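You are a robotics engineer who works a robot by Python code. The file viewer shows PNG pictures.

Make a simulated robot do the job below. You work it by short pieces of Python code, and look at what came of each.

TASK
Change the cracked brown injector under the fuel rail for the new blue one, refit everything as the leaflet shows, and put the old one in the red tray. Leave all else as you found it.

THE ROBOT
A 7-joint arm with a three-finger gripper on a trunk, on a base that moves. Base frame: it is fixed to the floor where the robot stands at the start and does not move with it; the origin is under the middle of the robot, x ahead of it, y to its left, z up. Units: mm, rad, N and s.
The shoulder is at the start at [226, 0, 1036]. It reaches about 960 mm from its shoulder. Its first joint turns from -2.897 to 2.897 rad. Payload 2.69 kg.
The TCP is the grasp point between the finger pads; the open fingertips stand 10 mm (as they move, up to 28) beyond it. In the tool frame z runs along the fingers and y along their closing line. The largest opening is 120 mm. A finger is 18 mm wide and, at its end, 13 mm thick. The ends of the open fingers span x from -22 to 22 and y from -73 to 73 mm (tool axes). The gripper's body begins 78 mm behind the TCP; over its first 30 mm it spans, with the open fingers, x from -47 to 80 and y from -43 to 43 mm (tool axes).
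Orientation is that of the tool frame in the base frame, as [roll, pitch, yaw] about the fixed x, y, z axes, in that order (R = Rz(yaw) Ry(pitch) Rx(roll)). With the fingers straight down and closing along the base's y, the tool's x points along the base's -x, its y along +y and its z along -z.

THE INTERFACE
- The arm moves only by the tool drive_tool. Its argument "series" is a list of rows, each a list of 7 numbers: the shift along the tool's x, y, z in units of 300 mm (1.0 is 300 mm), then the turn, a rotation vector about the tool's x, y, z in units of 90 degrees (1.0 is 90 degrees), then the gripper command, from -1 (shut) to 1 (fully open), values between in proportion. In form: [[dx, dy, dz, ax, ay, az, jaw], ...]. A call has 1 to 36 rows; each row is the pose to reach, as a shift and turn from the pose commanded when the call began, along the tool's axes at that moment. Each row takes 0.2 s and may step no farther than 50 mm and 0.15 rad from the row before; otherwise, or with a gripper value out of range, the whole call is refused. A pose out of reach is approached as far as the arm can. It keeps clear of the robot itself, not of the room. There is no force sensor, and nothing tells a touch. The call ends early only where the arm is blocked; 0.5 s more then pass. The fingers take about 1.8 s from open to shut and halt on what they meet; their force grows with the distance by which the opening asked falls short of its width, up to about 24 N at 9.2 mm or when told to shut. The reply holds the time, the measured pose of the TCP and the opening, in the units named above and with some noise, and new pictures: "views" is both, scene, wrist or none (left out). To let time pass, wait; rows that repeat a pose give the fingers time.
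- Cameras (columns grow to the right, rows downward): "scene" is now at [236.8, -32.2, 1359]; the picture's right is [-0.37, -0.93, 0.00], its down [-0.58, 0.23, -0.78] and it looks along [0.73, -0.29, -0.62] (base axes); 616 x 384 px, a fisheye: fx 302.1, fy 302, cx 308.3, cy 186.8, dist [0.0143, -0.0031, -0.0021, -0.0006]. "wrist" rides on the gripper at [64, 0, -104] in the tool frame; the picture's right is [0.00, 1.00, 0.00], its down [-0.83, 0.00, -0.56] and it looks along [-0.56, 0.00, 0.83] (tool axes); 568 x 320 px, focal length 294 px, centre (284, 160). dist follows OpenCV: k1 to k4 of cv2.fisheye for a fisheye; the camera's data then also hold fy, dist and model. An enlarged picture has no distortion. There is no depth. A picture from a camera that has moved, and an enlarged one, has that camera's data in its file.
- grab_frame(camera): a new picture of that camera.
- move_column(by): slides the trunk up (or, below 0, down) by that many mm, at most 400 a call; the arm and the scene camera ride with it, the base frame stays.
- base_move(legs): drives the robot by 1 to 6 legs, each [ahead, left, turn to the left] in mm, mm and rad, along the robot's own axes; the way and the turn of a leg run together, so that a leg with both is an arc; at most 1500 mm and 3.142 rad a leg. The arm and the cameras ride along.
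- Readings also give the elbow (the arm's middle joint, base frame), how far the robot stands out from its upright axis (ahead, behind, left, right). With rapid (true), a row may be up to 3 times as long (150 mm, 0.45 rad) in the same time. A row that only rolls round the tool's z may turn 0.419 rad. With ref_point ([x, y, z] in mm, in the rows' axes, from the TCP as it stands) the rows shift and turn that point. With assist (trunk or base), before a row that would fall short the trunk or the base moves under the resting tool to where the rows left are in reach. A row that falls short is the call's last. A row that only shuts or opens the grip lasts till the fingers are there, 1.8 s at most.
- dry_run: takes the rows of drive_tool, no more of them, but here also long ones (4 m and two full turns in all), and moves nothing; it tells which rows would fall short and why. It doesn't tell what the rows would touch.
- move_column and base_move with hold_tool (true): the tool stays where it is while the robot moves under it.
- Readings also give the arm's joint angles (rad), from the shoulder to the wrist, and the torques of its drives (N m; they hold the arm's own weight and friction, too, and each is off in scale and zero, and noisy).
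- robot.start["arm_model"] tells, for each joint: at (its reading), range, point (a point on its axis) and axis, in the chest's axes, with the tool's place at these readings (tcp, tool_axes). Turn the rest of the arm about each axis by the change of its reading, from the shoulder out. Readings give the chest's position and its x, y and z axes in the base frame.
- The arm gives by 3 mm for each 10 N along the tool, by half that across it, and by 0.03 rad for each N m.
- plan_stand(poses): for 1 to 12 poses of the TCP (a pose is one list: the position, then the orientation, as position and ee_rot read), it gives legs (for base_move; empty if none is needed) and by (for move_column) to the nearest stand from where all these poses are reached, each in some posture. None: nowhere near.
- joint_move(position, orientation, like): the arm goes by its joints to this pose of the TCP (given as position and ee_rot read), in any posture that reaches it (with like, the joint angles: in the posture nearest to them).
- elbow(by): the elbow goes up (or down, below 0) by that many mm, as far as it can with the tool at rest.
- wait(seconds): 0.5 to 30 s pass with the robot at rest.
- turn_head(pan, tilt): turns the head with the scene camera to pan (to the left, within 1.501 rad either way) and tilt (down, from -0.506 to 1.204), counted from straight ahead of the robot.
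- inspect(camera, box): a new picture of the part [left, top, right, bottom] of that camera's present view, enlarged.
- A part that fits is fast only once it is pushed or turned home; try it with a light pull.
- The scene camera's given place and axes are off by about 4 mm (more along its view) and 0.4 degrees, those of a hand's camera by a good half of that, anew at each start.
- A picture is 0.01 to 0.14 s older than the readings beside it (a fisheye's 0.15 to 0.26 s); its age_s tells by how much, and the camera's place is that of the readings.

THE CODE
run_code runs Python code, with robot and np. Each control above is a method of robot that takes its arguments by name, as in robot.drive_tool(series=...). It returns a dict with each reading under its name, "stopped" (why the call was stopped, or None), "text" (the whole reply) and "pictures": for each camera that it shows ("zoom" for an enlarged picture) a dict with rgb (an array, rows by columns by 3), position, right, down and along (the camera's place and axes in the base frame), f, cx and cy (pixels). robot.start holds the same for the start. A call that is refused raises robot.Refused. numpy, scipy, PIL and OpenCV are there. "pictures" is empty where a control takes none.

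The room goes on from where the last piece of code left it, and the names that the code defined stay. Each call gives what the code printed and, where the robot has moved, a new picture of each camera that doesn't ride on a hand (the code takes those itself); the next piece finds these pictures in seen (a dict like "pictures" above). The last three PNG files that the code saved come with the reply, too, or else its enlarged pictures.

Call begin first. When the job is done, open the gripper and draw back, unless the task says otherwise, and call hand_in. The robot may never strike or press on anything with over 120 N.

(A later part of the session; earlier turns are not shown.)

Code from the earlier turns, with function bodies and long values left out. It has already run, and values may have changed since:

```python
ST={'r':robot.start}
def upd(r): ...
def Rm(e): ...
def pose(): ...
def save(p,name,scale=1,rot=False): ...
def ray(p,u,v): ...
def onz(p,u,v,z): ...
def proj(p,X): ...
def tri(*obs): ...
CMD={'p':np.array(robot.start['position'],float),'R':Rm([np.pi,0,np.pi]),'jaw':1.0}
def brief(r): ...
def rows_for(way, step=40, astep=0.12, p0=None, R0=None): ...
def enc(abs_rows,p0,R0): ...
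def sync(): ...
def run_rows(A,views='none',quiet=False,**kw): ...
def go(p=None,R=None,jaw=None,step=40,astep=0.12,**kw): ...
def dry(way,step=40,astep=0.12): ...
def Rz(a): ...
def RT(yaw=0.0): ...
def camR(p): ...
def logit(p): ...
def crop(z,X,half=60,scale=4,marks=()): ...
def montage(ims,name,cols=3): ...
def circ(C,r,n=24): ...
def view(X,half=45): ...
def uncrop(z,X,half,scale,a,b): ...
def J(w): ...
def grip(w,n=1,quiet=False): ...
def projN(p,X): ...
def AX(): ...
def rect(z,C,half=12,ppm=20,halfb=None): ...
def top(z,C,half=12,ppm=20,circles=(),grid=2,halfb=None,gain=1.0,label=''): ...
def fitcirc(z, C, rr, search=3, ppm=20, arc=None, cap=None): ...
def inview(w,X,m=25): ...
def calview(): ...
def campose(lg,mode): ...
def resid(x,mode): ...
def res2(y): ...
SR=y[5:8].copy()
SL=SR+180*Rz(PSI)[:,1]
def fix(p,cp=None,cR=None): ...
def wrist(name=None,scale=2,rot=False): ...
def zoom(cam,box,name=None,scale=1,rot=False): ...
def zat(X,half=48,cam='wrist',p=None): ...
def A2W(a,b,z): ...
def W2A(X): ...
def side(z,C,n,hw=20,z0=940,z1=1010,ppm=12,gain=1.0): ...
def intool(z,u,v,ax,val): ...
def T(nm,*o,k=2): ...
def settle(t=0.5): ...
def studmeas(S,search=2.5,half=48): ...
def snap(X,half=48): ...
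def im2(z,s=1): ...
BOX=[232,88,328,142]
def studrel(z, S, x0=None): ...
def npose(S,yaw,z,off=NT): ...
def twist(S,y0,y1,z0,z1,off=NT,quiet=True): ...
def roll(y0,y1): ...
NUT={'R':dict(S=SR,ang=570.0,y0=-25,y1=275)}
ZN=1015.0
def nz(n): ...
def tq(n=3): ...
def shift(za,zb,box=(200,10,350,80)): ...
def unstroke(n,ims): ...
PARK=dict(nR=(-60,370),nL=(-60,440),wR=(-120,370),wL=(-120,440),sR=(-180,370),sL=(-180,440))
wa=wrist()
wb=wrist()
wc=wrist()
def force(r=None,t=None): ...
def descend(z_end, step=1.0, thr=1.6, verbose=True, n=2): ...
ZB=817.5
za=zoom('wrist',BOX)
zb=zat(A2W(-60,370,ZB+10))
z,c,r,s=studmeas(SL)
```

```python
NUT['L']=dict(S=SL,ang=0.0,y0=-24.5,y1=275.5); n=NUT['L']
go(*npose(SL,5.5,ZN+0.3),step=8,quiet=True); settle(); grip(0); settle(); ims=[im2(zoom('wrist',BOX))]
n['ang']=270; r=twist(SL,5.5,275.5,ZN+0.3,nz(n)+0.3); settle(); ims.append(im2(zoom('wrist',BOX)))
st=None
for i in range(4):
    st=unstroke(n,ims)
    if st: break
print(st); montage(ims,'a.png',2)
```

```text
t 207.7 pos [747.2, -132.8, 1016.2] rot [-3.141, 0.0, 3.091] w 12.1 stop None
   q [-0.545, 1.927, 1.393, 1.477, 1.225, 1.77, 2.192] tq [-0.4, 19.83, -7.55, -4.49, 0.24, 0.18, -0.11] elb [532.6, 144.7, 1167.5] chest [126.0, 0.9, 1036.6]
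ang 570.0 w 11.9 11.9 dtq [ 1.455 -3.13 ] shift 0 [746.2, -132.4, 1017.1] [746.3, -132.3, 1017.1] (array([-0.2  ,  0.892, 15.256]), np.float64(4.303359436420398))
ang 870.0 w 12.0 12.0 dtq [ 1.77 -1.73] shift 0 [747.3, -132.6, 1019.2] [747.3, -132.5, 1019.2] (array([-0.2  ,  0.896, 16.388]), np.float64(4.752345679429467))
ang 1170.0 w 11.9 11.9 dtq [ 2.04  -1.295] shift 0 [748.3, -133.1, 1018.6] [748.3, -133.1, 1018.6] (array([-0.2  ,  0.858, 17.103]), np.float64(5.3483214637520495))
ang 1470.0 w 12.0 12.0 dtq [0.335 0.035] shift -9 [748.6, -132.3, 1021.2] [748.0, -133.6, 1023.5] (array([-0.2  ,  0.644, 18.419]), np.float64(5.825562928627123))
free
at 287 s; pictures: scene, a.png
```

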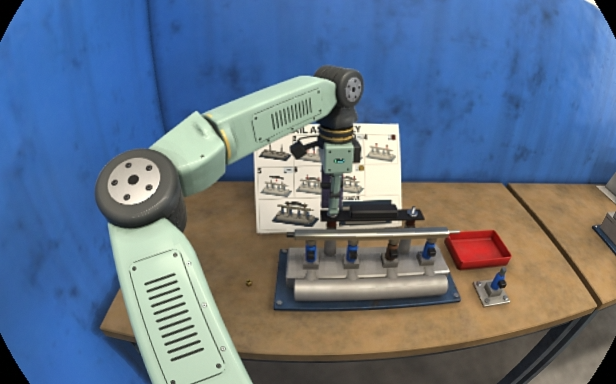

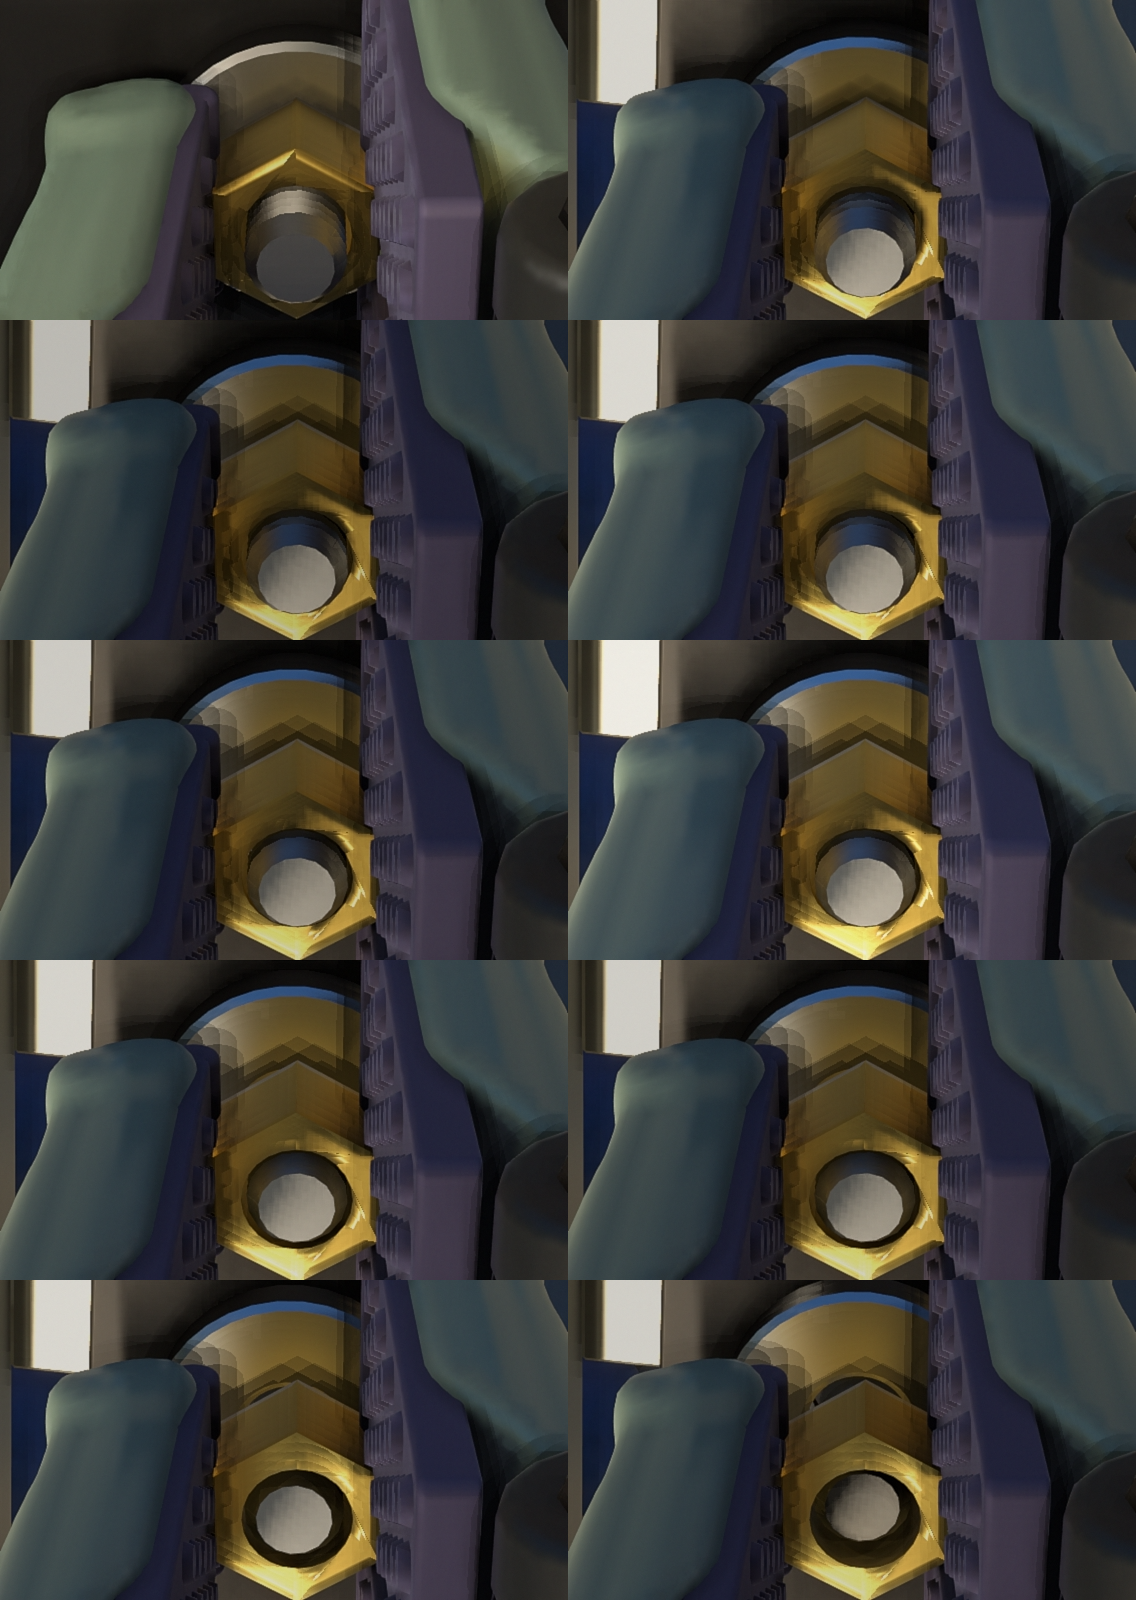

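```python
go(*npose(SL,275.5,1034),step=3,quiet=True); go(*npose(SL,275.5,1065),step=10,quiet=True); roll(275.5,0); settle(); za=zoom('wrist',BOX)
go(A2W(-60,440,1065),quiet=True); go(A2W(-60,440,870),quiet=True); go(A2W(-60,440,851),step=6,quiet=True)
print(descend(845.5,thr=1.0)); zb=zoom('wrist',BOX)
montage([im2(za),im2(zb)],'a.png')
```

```text
850.0 [728.0, 132.1, 849.9] [19.495 -8.425 -0.89   0.155 -0.15 ] 22.65
849.0 [728.2, 133.2, 850.5] [19.71  -8.075 -1.095  0.18  -0.155] 22.9
848.0 [727.6, 132.4, 848.9] [19.86  -8.335 -1.13   0.175 -0.11 ] 23.15
847.0 [727.0, 133.5, 848.4] [19.85  -8.22  -1.32   0.15  -0.145] 23.24
846.0 [727.0, 133.6, 848.4] [19.73  -8.52  -1.08   0.185 -0.17 ] 23.04
845.5 [727.0, 133.5, 848.0] [18.815 -7.775 -0.86   0.045 -0.1  ] 21.75
True
at 307 s; pictures: scene, a.png
```

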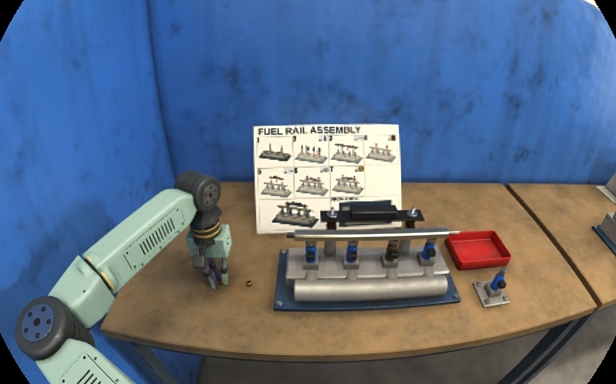

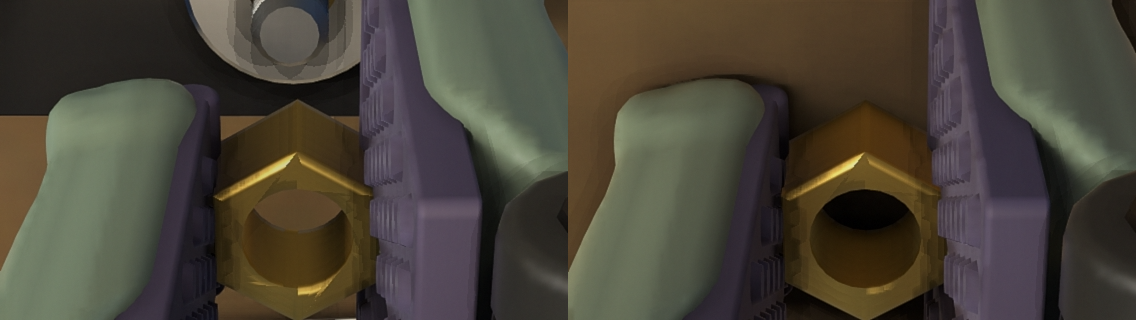

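```python
go(A2W(-60,440,846.2),quiet=True); grip(26,quiet=True); settle()
go(A2W(-60,440,880),step=10,quiet=True); grip(34,quiet=True)
go(A2W(-60,440,1060),quiet=True); go(A2W(0,180,1060),quiet=True); go(A2W(0,180,1020),step=15,quiet=True); settle()
z=zat(A2W(0,180,990),60); c,r,s=fitcirc(z,SL,(2.85,3.05),2); print('stud',W2A(c),r,s)
cw,rw,s=fitcirc(z,A2W(0,180,985.3),(11.5,12.3),1.5); print('washer',W2A(cw),rw,s)
ch,rh,s=fitcirc(z,A2W(0,180,986),(4.2,6),1.5,arc=(100,260)); print('hole',W2A(ch),rh,s)
top(z,A2W(0,180,986),16,22,[(cw,rw),(ch,rh)]).save('a.png')
```

```text
stud [  -0.85   179.9   1001.627] 2.95 3.2968791662684933
washer [ -0.9   180.025 985.3  ] 12.124999999999998 4.965520642160479
hole [ -1.    180.025 986.   ] 5.074999999999997 4.581020484399859
at 315 s; pictures: scene, a.png
```

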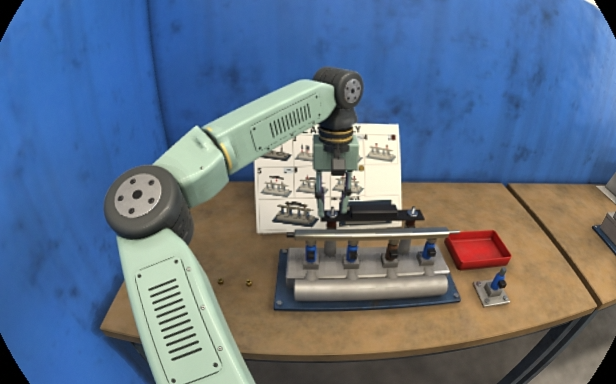

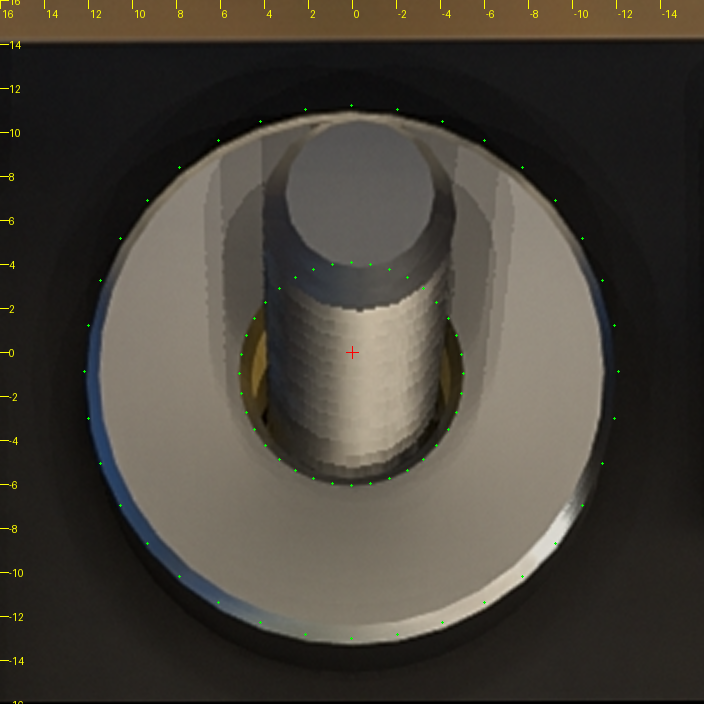

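```python
grip(30,quiet=True)
go(A2W(-0.4,179.8,1013),step=4,quiet=True)
print(descend(1007,thr=1.0))
z=zoom('wrist',[212,70,348,146]); save(z,'a.png',2)
c,r,s=fitcirc(z,SL,(2.85,3.15),2); print('stud',W2A(c),r,s)
```

```text
1012.0 [748.6, -132.9, 1013.1] [19.975 -7.66  -4.25   0.14  -0.15 ] 25.25
1011.0 [750.2, -132.2, 1012.2] [19.855 -7.445 -4.3    0.185 -0.07 ] 25.1
1010.0 [750.2, -132.2, 1012.0] [19.215 -6.89  -3.5    0.035  0.035] 23.73
True
stud [  -0.925  179.75  1001.627] 2.975 3.04897664459372
at 321 s; pictures: scene, a.png
```

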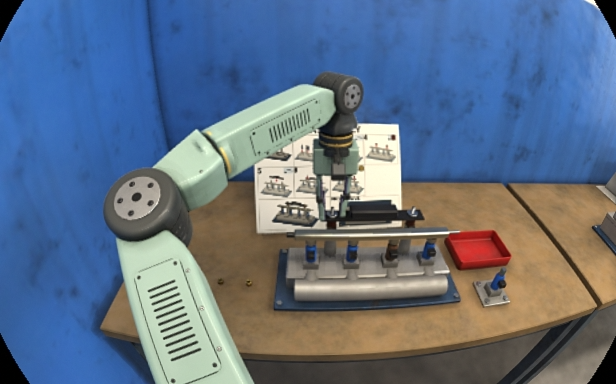

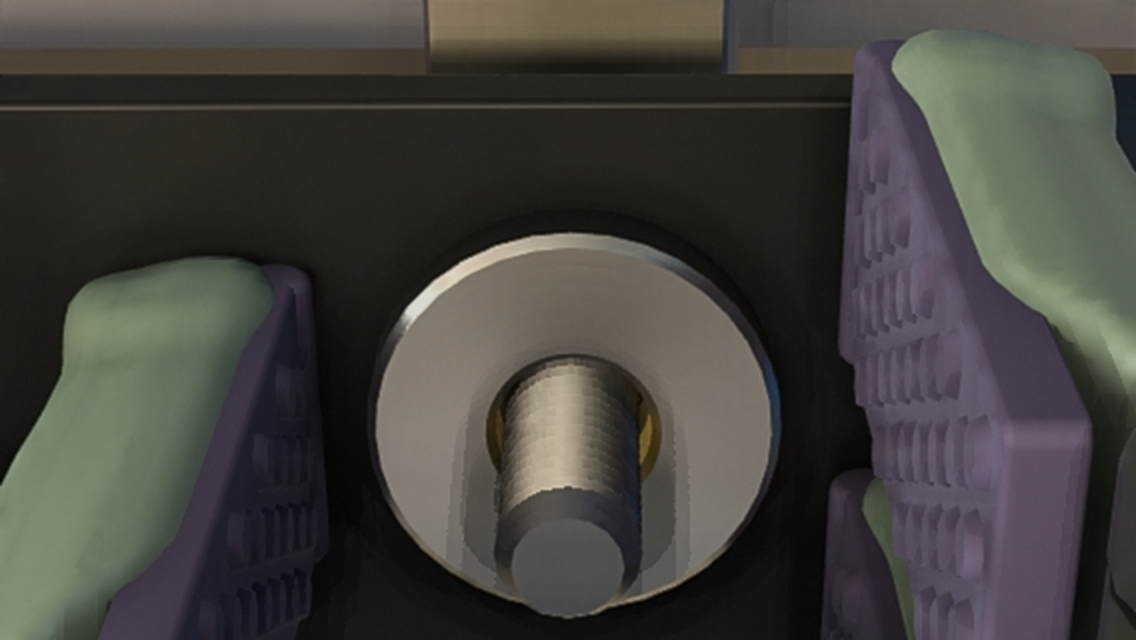

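```python
BOX2=[212,70,348,146]
go(A2W(-0.6,179.7,1011.5),quiet=True); settle(); grip(18); settle(); za=zoom('wrist',BOX2)
go(A2W(-0.6,179.7,1016),step=1.5,quiet=True); settle(); brief(ST['r']); zb=zoom('wrist',BOX2)
montage([im2(za,1.5),im2(zb,1.5)],'a.png')
```

```text
t 322.3 pos [750.1, -132.2, 1012.2] rot [-3.14, 0.001, 2.991] w 23.2 stop None
   q [-0.546, 1.923, 1.395, 1.482, 1.229, 1.766, 2.292] tq [0.16, 20.28, -7.48, -4.33, 0.23, -0.07, 0.01] elb [531.6, 143.6, 1168.5] chest [126.2, -0.2, 1034.9]
t 324.3 pos [749.1, -131.8, 1018.0] rot [-3.14, 0.001, 2.991] w 23.2 stop None
   q [-0.545, 1.93, 1.389, 1.473, 1.223, 1.773, 2.293] tq [-0.08, 20.38, -7.71, -4.51, 0.16, -0.14, -0.03] elb [530.3, 141.2, 1169.2] chest [126.2, -0.2, 1034.9]
at 324 s; pictures: scene, a.png
```

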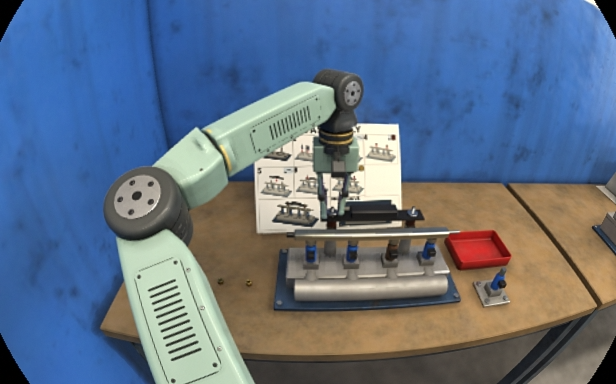

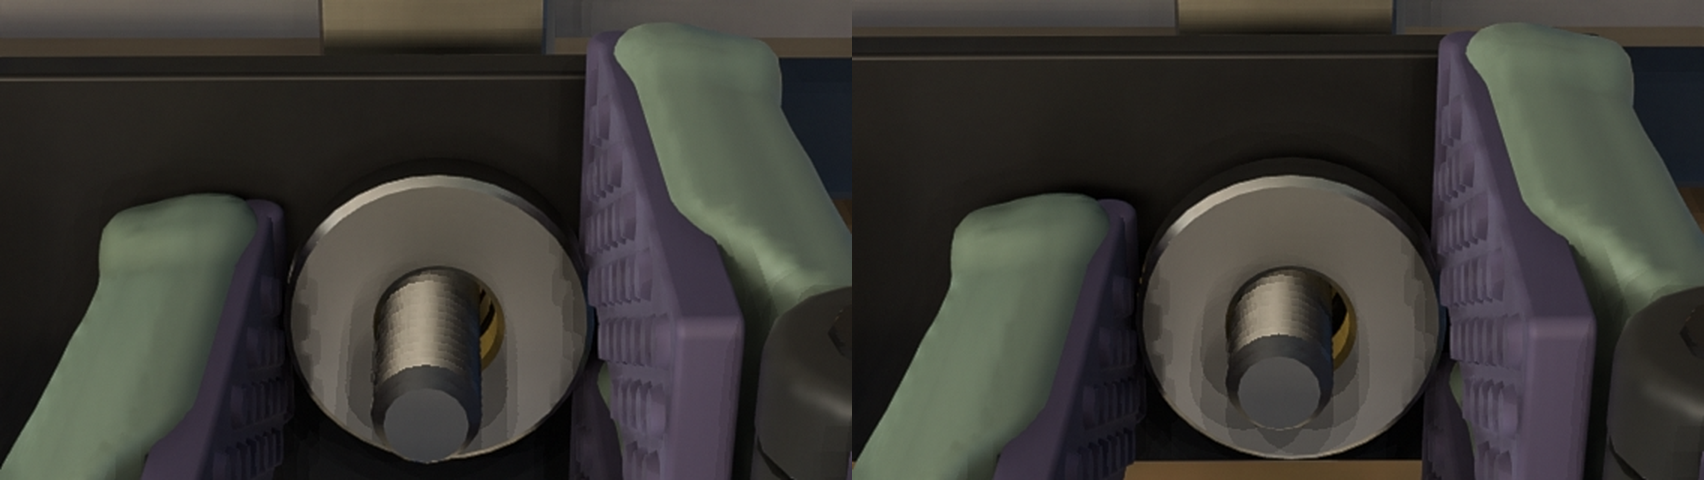

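```python
go(A2W(-0.8,179.1,1034),step=3,quiet=True); go(A2W(-0.8,179.1,1065),step=10,quiet=True); settle(); za=zoom('wrist',BOX2)
go(A2W(*PARK['wL'],1065),quiet=True); go(A2W(*PARK['wL'],870),quiet=True); go(A2W(*PARK['wL'],851),step=6,quiet=True)
print(descend(844.5,thr=1.0)); zb=zoom('wrist',BOX2)
montage([im2(za),im2(zb)],'a.png')
```

```text
850.0 [668.6, 142.3, 850.6] [17.85  -8.24  -1.55   0.155 -0.14 ] 21.41
849.0 [669.7, 142.7, 849.8] [17.6   -8.115 -1.61   0.2   -0.125] 21.16
848.0 [669.6, 142.0, 849.0] [17.345 -8.025 -1.625  0.175 -0.1  ] 20.89
847.0 [669.6, 142.0, 848.9] [16.945 -7.44  -1.455  0.135 -0.105] 20.2
846.0 [669.6, 142.0, 848.9] [16.365 -6.81  -1.56   0.155 -0.17 ] 19.5
True
at 340 s; pictures: scene, a.png
```

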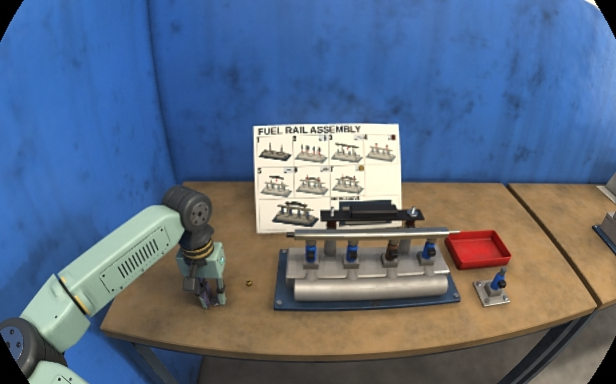

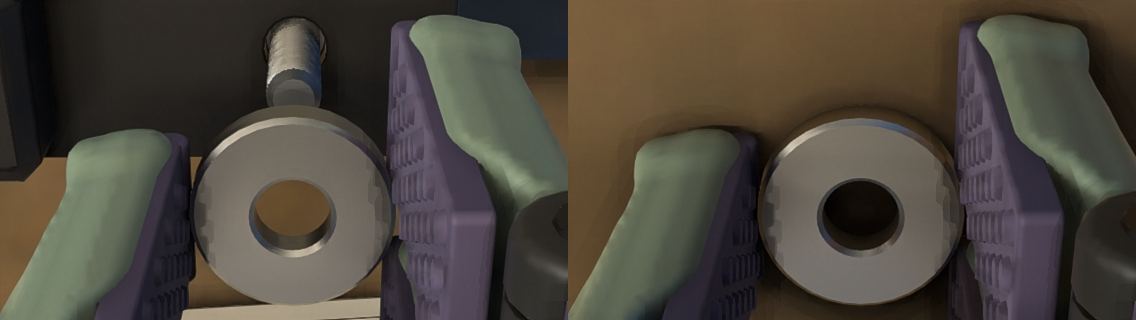

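```python
go(A2W(*PARK['wL'],847.8),quiet=True); grip(32,quiet=True); settle()
r=go(A2W(*PARK['wL'],880),step=10); print(r['stands out'])
r=upd(robot.turn_head(pan=0.9,tilt=0.8)); SLft=r['pictures']['scene']; save(SLft,'a.png',2)
```

```text
t 342.4 pos [668.8, 142.1, 881.2] rot [-3.141, 0.001, 2.991] w 32.4 stop None
   q [-1.281, 1.696, 1.447, 1.916, 1.41, 1.644, 2.641] tq [-0.25, 17.47, -8.53, -2.12, 0.11, -0.02, -0.07] elb [362.2, 331.9, 1083.1] chest [126.2, -0.2, 1034.5]
[719.0, 306.0, 401.0, 306.0]
at 344 s; pictures: scene, a.png
```

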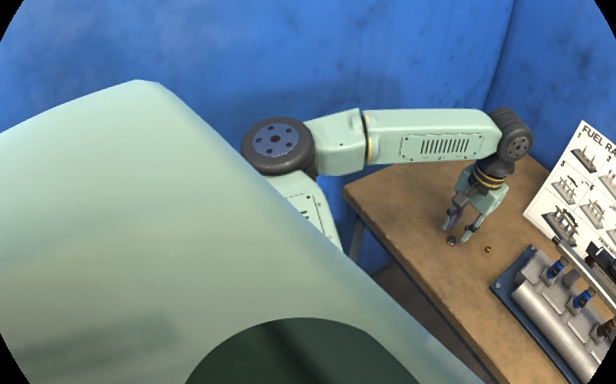

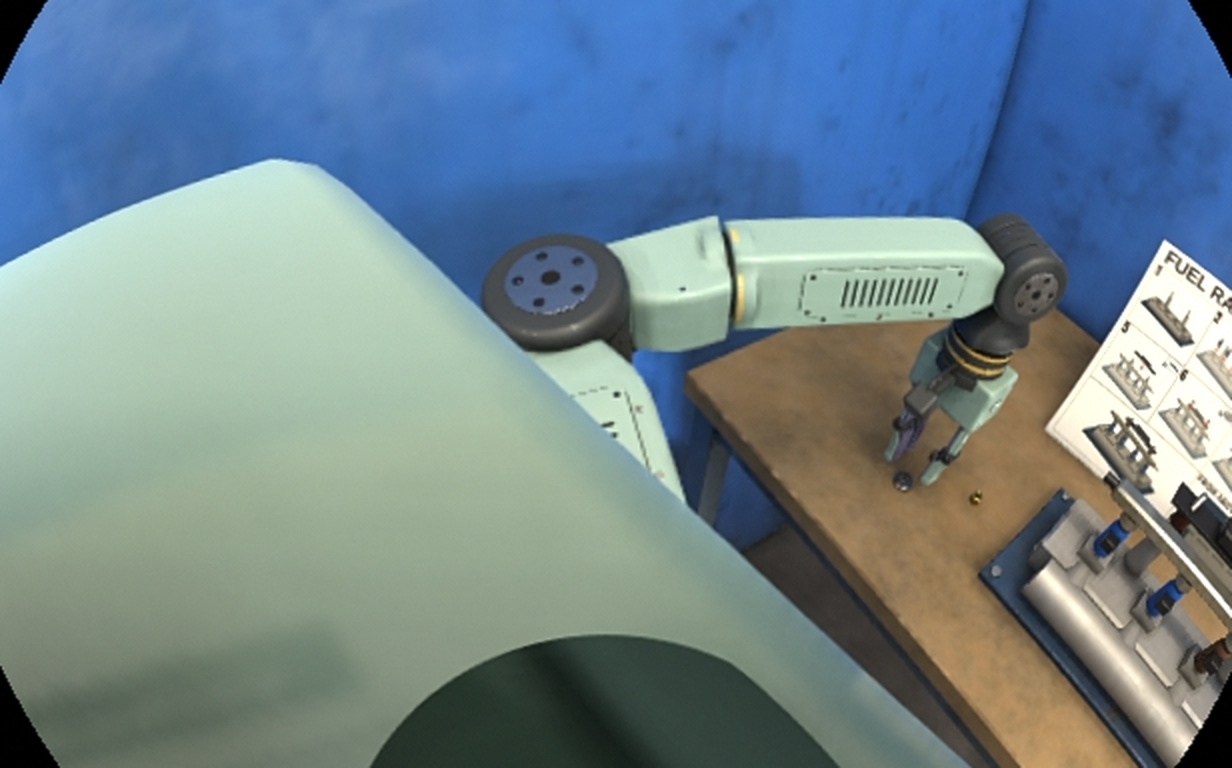

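```python
for uv in [(745,552),(785,528)]:
    X=onz(SLft,uv[0]/2,uv[1]/2,0); print(X,W2A(X))
upd(robot.turn_head(pan=-0.15,tilt=0.6))
go(A2W(*PARK['wL'],1060),quiet=True); grip(30,quiet=True); go(A2W(0,0,1060),quiet=True); go(A2W(0,0,1020),step=15,quiet=True); settle()
z=zat(A2W(0,0,990),60); c,r,s=fitcirc(z,SR,(2.85,3.05),2); print('stud',W2A(c),r,s)
cw,rw,s=fitcirc(z,A2W(0,0,985.3),(11.5,12.3),1.5); print('washer',W2A(cw),rw,s)
wa_=W2A(cw)
go(A2W(wa_[0]+0.3,wa_[1]-0.7,1013),step=4,quiet=True)
print(descend(1009,thr=1.0))
z=zoom('wrist',BOX2); save(z,'a.png',1.5)
```

```text
[886.096 404.496   0.   ] [ 56.969 731.452   0.   ]
[1016.301  384.085    0.   ] [188.761 730.628   0.   ]
stud [  -0.325    0.    1001.627] 2.9250000000000003 3.231671761674151
washer [  0.2     0.075 985.3  ] 12.049999999999997 4.974459340689294
1012.0 [722.6, -311.1, 1013.8] [22.17  -7.155 -4.725  0.155 -0.125] 27.62
1011.0 [723.2, -310.3, 1012.6] [21.755 -6.77  -4.38   0.18  -0.065] 26.85
1010.0 [723.1, -310.3, 1012.4] [21.085 -6.45  -3.975  0.01  -0.02 ] 25.8
True
at 358 s; pictures: scene, a.png
```

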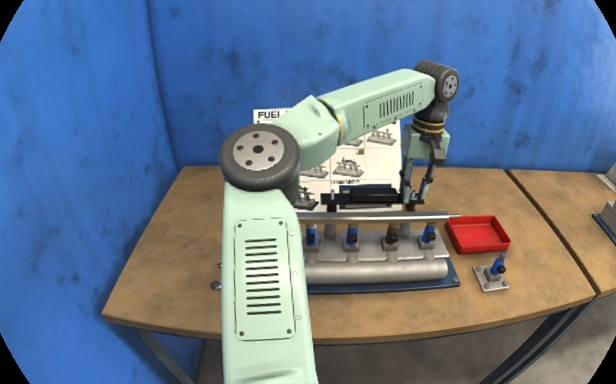

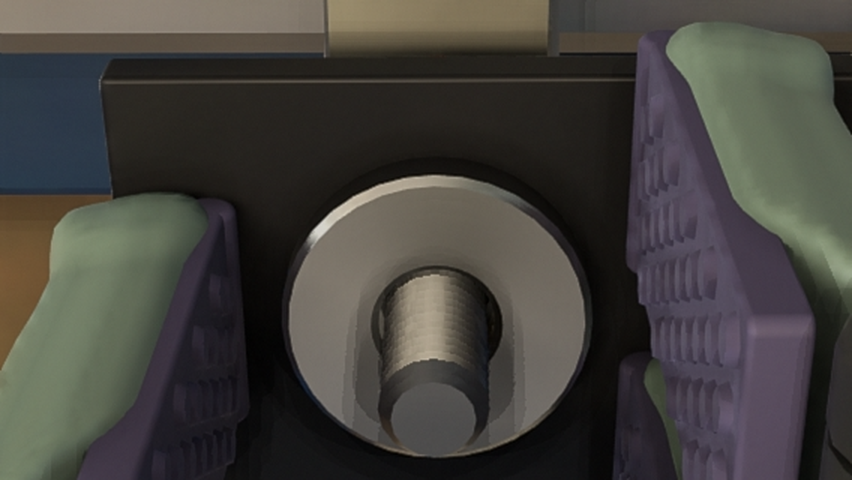

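```python
go(A2W(0.2,-0.6,1011.9),quiet=True); settle(); grip(18); settle(); za=zoom('wrist',BOX2)
go(A2W(0,-0.7,1016),step=1.5,quiet=True); go(A2W(0,-0.7,1034),step=3,quiet=True); settle(); zb=zoom('wrist',BOX2); print(ST['r']['grip_width'])
if 22.5<ST['r']['grip_width']<24.5:
    go(A2W(0,0,1065),step=10,quiet=True)
    go(A2W(*PARK['wR'],1065),quiet=True); go(A2W(*PARK['wR'],870),quiet=True); go(A2W(*PARK['wR'],851),step=6,quiet=True)
    print(descend(846,thr=1.0))
zc=zoom('wrist',BOX2)
montage([im2(za),im2(zb),im2(zc)],'a.png')
```

```text
t 359.8 pos [722.5, -310.7, 1013.2] rot [-3.14, 0.001, 2.991] w 23.2 stop None
   q [-0.119, 1.957, 1.503, 1.264, 1.218, 1.744, 2.101] tq [0.08, 22.23, -7.21, -4.54, 0.18, -0.15, -0.05] elb [563.4, 5.1, 1176.1] chest [126.0, -0.0, 1036.3]
23.2
850.0 [658.9, 71.9, 850.6] [17.175 -7.925 -2.245  0.19  -0.085] 21.12
849.0 [658.5, 73.5, 849.9] [16.93  -8.045 -2.295  0.2   -0.13 ] 20.95
848.0 [658.6, 73.5, 849.4] [16.39  -7.435 -1.6    0.095 -0.11 ] 19.74
True
at 374 s; pictures: scene, a.png
```

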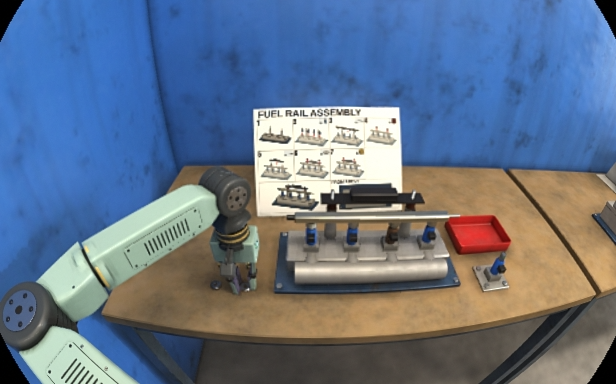

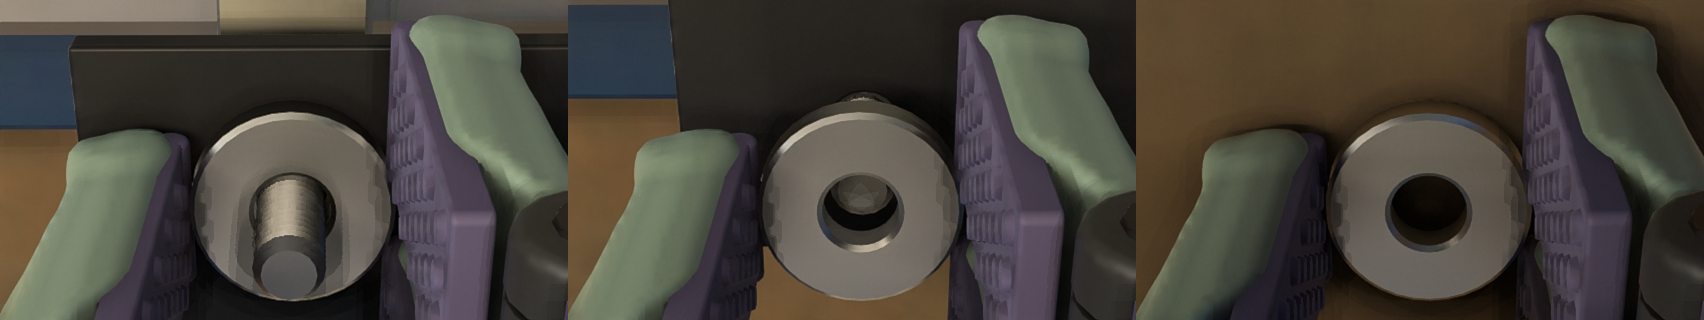

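```python
go(A2W(*PARK['wR'],848.7),quiet=True); grip(32,quiet=True); settle()
go(A2W(*PARK['wR'],880),step=10,quiet=True); grip(50,quiet=True)
go(A2W(*PARK['wR'],1070),quiet=True); go(A2W(0,90,1070),RT(np.pi/2),quiet=True)
go(A2W(0,50,1060)); settle()
w=wrist('b.png',2); z=zoom('wrist',[164,20,404,300])
montage([top(z,A2W(0,90,981),26,8,halfb=120,gain=1.8,grid=5),top(z,A2W(0,90,1000),26,8,halfb=120,gain=1.8,grid=5)],'a.png',1)
```

```text
t 383.0 pos [728.9, -260.8, 1059.9] rot [3.14, 0.002, -1.72] w 50.7 stop None
   q [-0.223, 2.065, 1.506, 1.257, 1.11, 1.773, 0.623] tq [0.28, 21.41, -7.23, -5.72, -0.01, -0.24, -0.05] elb [545.3, 38.2, 1208.4] chest [126.0, 1.5, 1035.5]
at 383 s; pictures: scene, b.png, a.png
```

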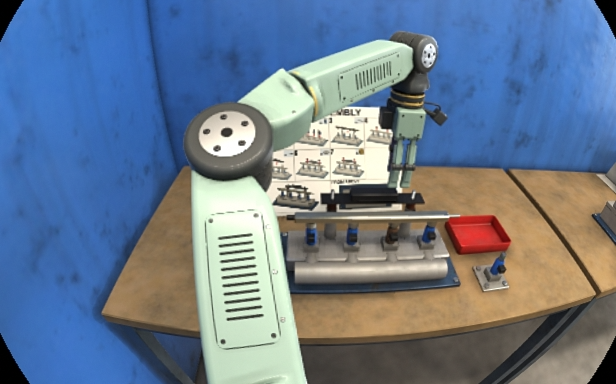

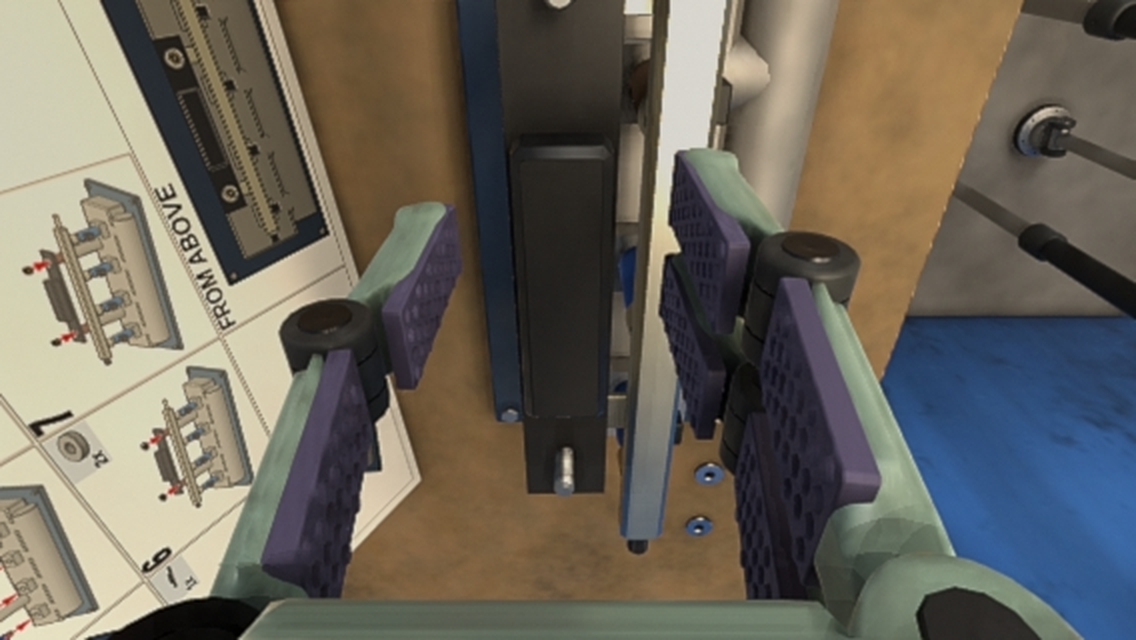

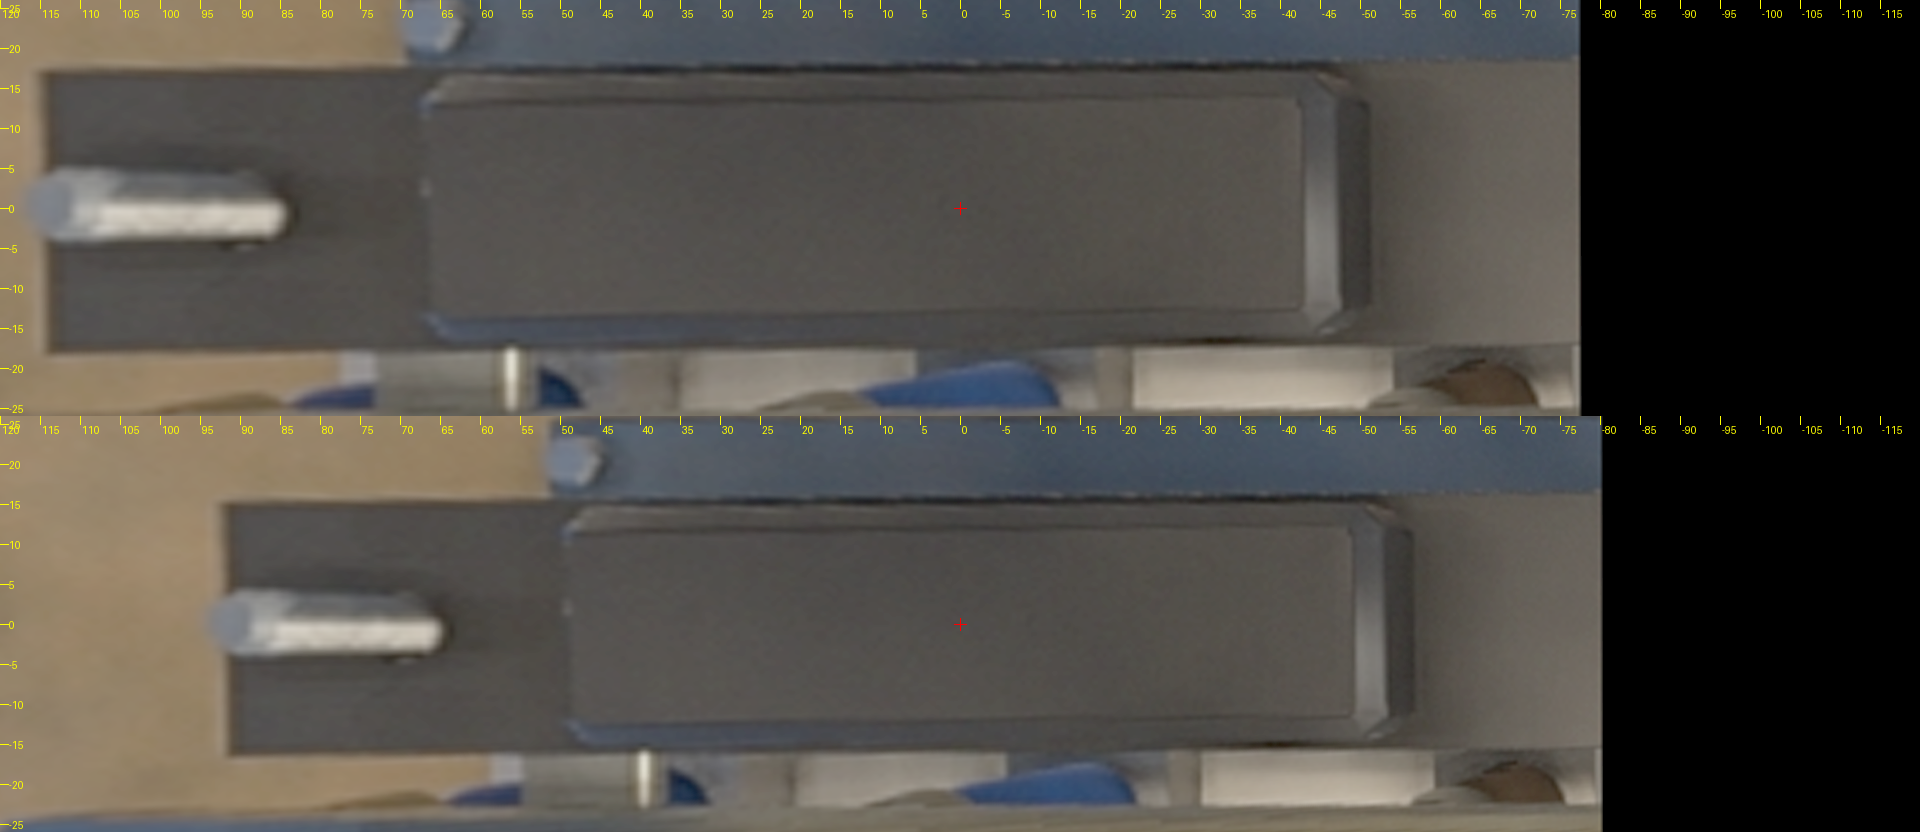

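```python
RB=RT(np.pi/2)
grip(42,quiet=True)
go(A2W(0,90,1040),RB,quiet=True); go(A2W(0.2,90,1013.5),step=6,quiet=True); settle()
BOX3=[236,215,332,269]
z0=zoom('wrist',BOX3)
grip(0); settle(); ZBR0=zoom('wrist',BOX3); ZBR0n=zoom('wrist',[200,0,368,95]); wbr0=wrist()
print(tq())
go(A2W(0.2,90,1017),step=1,quiet=True); print(tq()); z1=zoom('wrist',BOX3)
montage([im2(z0),im2(ZBR0),im2(z1),im2(ZBR0n),im2(wbr0)],'a.png')
```

```text
t 387.6 pos [735.6, -221.1, 1015.5] rot [3.14, -0.001, -1.721] w 29.9 stop None
   q [-0.354, 2.009, 1.508, 1.407, 1.143, 1.695, 0.628] tq [-0.23, 20.07, -7.49, -5.64, 0.16, -0.17, -0.04] elb [544.7, 81.1, 1190.4] chest [126.0, 1.4, 1035.5]
[-0.203 20.493 -7.033 -5.523  0.21  -0.197 -0.027]
[-0.113 20.643 -7.703 -5.413  0.137 -0.137 -0.05 ]
at 392 s; pictures: scene, a.png
```

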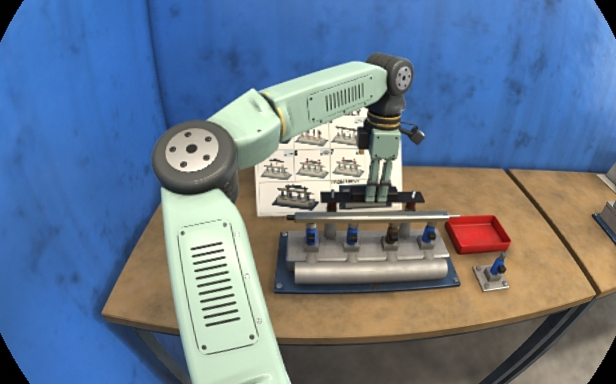

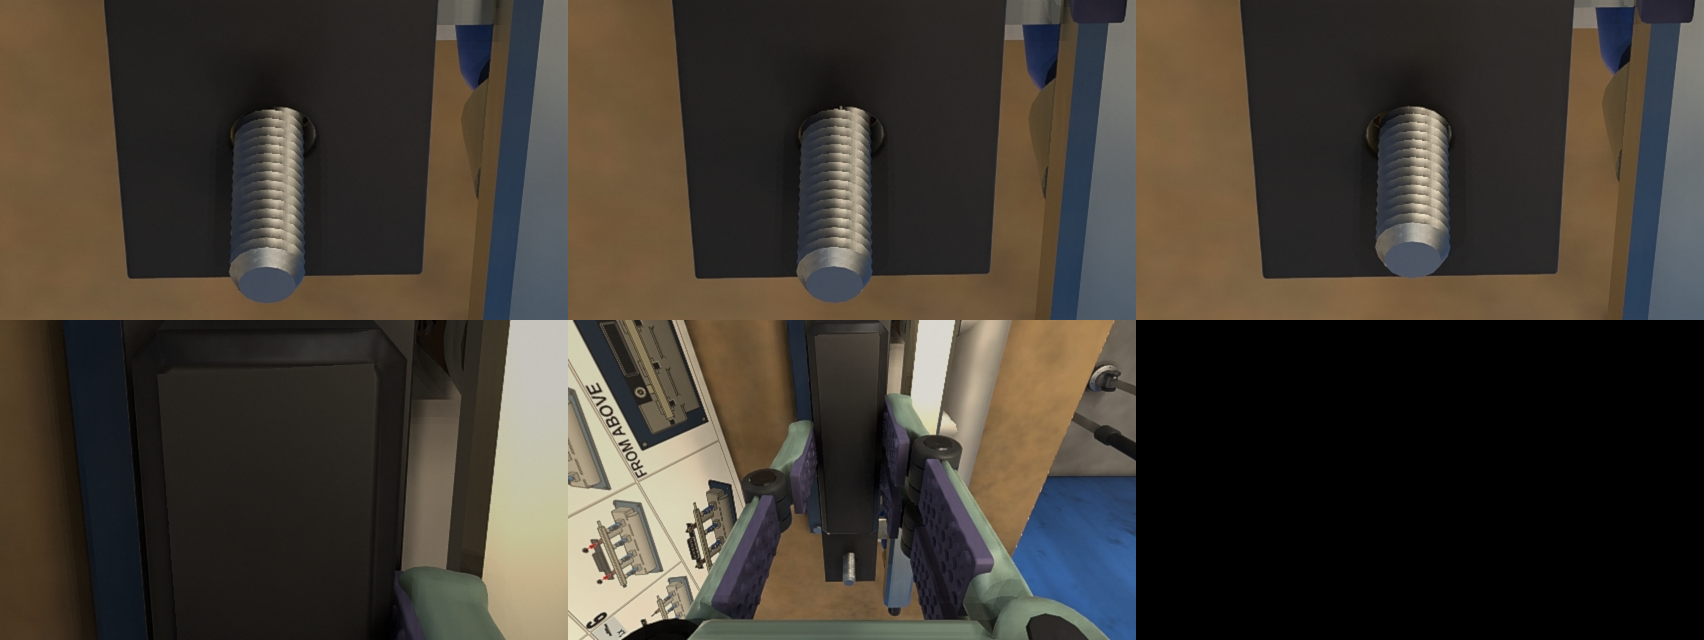

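```python
go(A2W(0,90,1044),step=2.5,quiet=True); settle(); z1=zoom('wrist',BOX3); ZBR1=z1
go(A2W(0,90,1085),step=10,quiet=True); settle()
PARK['br']=(30,470)
go(A2W(*PARK['br'],1085),step=25,quiet=True); r=go(A2W(*PARK['br'],880),step=25); print(r['stands out']); go(A2W(*PARK['br'],858),step=6,quiet=True)
print(descend(851,thr=1.0)); z2=zoom('wrist',BOX3)
montage([im2(z1),im2(z2),im2(wrist())],'a.png')
```

```text
t 402.9 pos [820.6, 148.1, 881.1] rot [-3.142, 0.003, -1.72] w 29.9 stop None
   q [-0.894, 1.735, 1.571, 1.285, 1.417, 1.618, 1.326] tq [-0.55, 24.6, -7.82, -2.36, 0.03, -0.09, -0.05] elb [473.8, 254.7, 1096.2] chest [125.9, 1.4, 1035.5]
[869.0, 306.0, 322.0, 306.0]
857.0 [821.6, 149.9, 859.1] [24.29  -7.745 -2.12   0.15  -0.145] 28.1
856.0 [821.6, 150.0, 858.4] [23.885 -7.75  -2.14   0.145 -0.15 ] 27.71
855.0 [821.5, 149.9, 855.9] [23.79  -7.335 -2.01   0.24  -0.065] 27.4
854.0 [821.4, 150.0, 855.7] [22.695 -6.88  -2.065  0.25  -0.04 ] 26.2
True
at 410 s; pictures: scene, a.png
```

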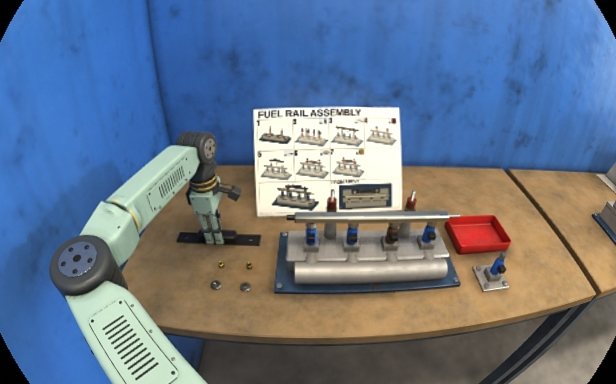

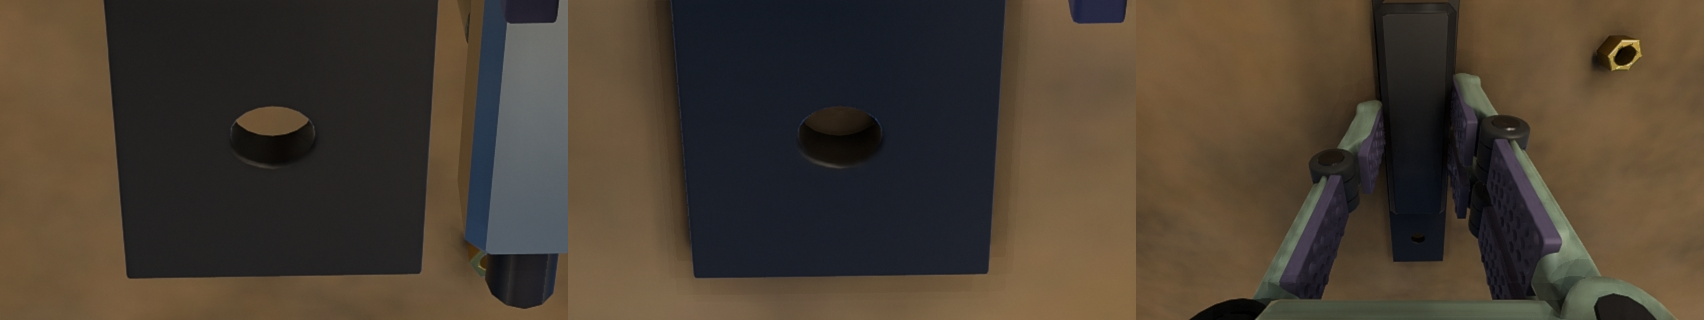

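```python
go(A2W(*PARK['br'],854.8),quiet=True); grip(44,quiet=True); settle(); ZBRp=zoom('wrist',BOX3)
go(A2W(*PARK['br'],890),step=10,quiet=True); go(A2W(*PARK['br'],1060),quiet=True); grip(32,quiet=True)
go(A2W(0,180,1060),RT(0),quiet=True); go(A2W(0,180,1030),step=15,quiet=True); settle()
z=zat(A2W(0,180,978),70); c,r,s=fitcirc(z,SL,(2.85,3.05),2); print('stud',W2A(c),r,s)
cw,rw,s=fitcirc(z,A2W(0,180,977),(9,10.5),2); print('spacer',W2A(cw),rw,s)
montage([top(z,A2W(0,180,977),20,18,[(cw,rw)],gain=1.3),im2(z,1.5)],'a.png')
```

```text
stud [  -0.8    180.4   1001.627] 2.975 2.690180630275004
spacer [ -1.7   180.475 977.   ] 10.449999999999996 2.474775249138852
at 420 s; pictures: scene, a.png
```

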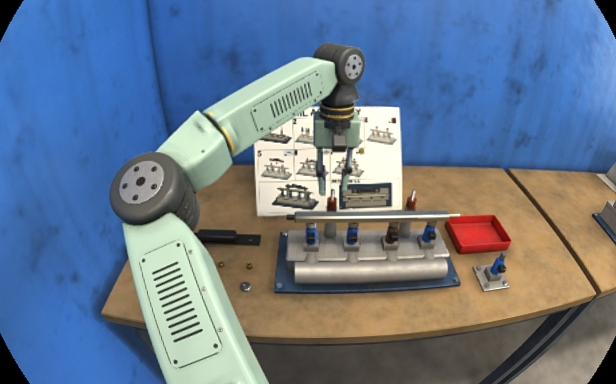

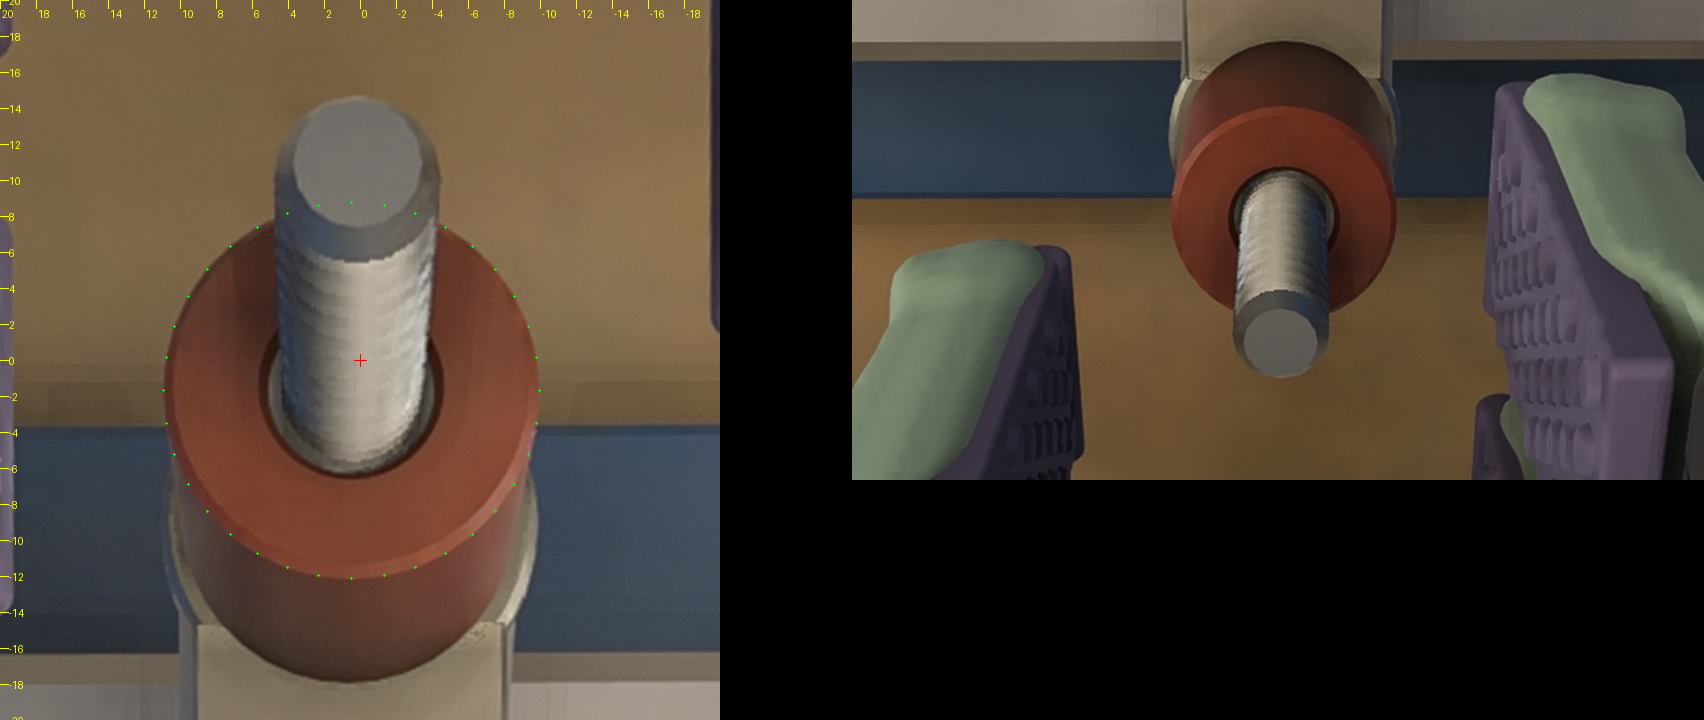

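```python
BOX4=[212,84,348,160]
def take_spacer(b,key):
    go(A2W(-0.5,b-0.5,993),step=6,quiet=True); settle(); z0=zoom('wrist',BOX4)
    grip(13); settle(); za=zoom('wrist',BOX4); t0=tq(2)
    go(A2W(-0.5,b-0.5,997),step=1,quiet=True); t1=tq(2); print(t1-t0)
    ims=[im2(z0),im2(za)]
    if t1[1]-t0[1]>2: return ims
    go(A2W(-0.3,b-0.5,1043),step=3,quiet=True); settle(); zb=zoom('wrist',BOX4); ims.append(im2(zb)); print(ST['r']['grip_width'])
    if not 19<ST['r']['grip_width']<22: return ims
    go(A2W(0,b,1075),step=10,quiet=True)
    go(A2W(*PARK[key],1075),quiet=True); go(A2W(*PARK[key],880),quiet=True); go(A2W(*PARK[key],859),step=6,quiet=True)
    print(descend(850,thr=1.0)); ims.append(im2(zoom('wrist',BOX4))); return ims
PARK['sL']=(-180,410); PARK['sR']=(-180,340)
montage(take_spacer(180,'sL'),'a.png',2)
```

```text
t 422.9 pos [749.1, -132.4, 994.7] rot [3.142, 0.003, 2.993] w 19.8 stop None
   q [-0.545, 1.85, 1.358, 1.511, 1.3, 1.791, 2.264] tq [0.08, 20.06, -7.76, -3.3, 0.18, -0.13, 0.04] elb [539.0, 144.4, 1141.9] chest [125.1, -0.1, 1033.6]
[ 0.29   0.095  0.02  -0.085 -0.075  0.     0.01 ]
19.8
858.0 [605.6, 121.0, 859.0] [15.43  -7.62  -2.345  0.2   -0.13 ] 19.36
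857.0 [606.0, 120.7, 858.6] [15.625 -7.585 -2.295  0.19  -0.13 ] 19.51
856.0 [605.9, 121.0, 857.4] [15.465 -7.465 -2.54   0.14  -0.145] 19.48
855.0 [605.9, 121.1, 856.9] [15.025 -6.795 -1.765  0.08  -0.12 ] 18.3
True
at 442 s; pictures: scene, a.png
```

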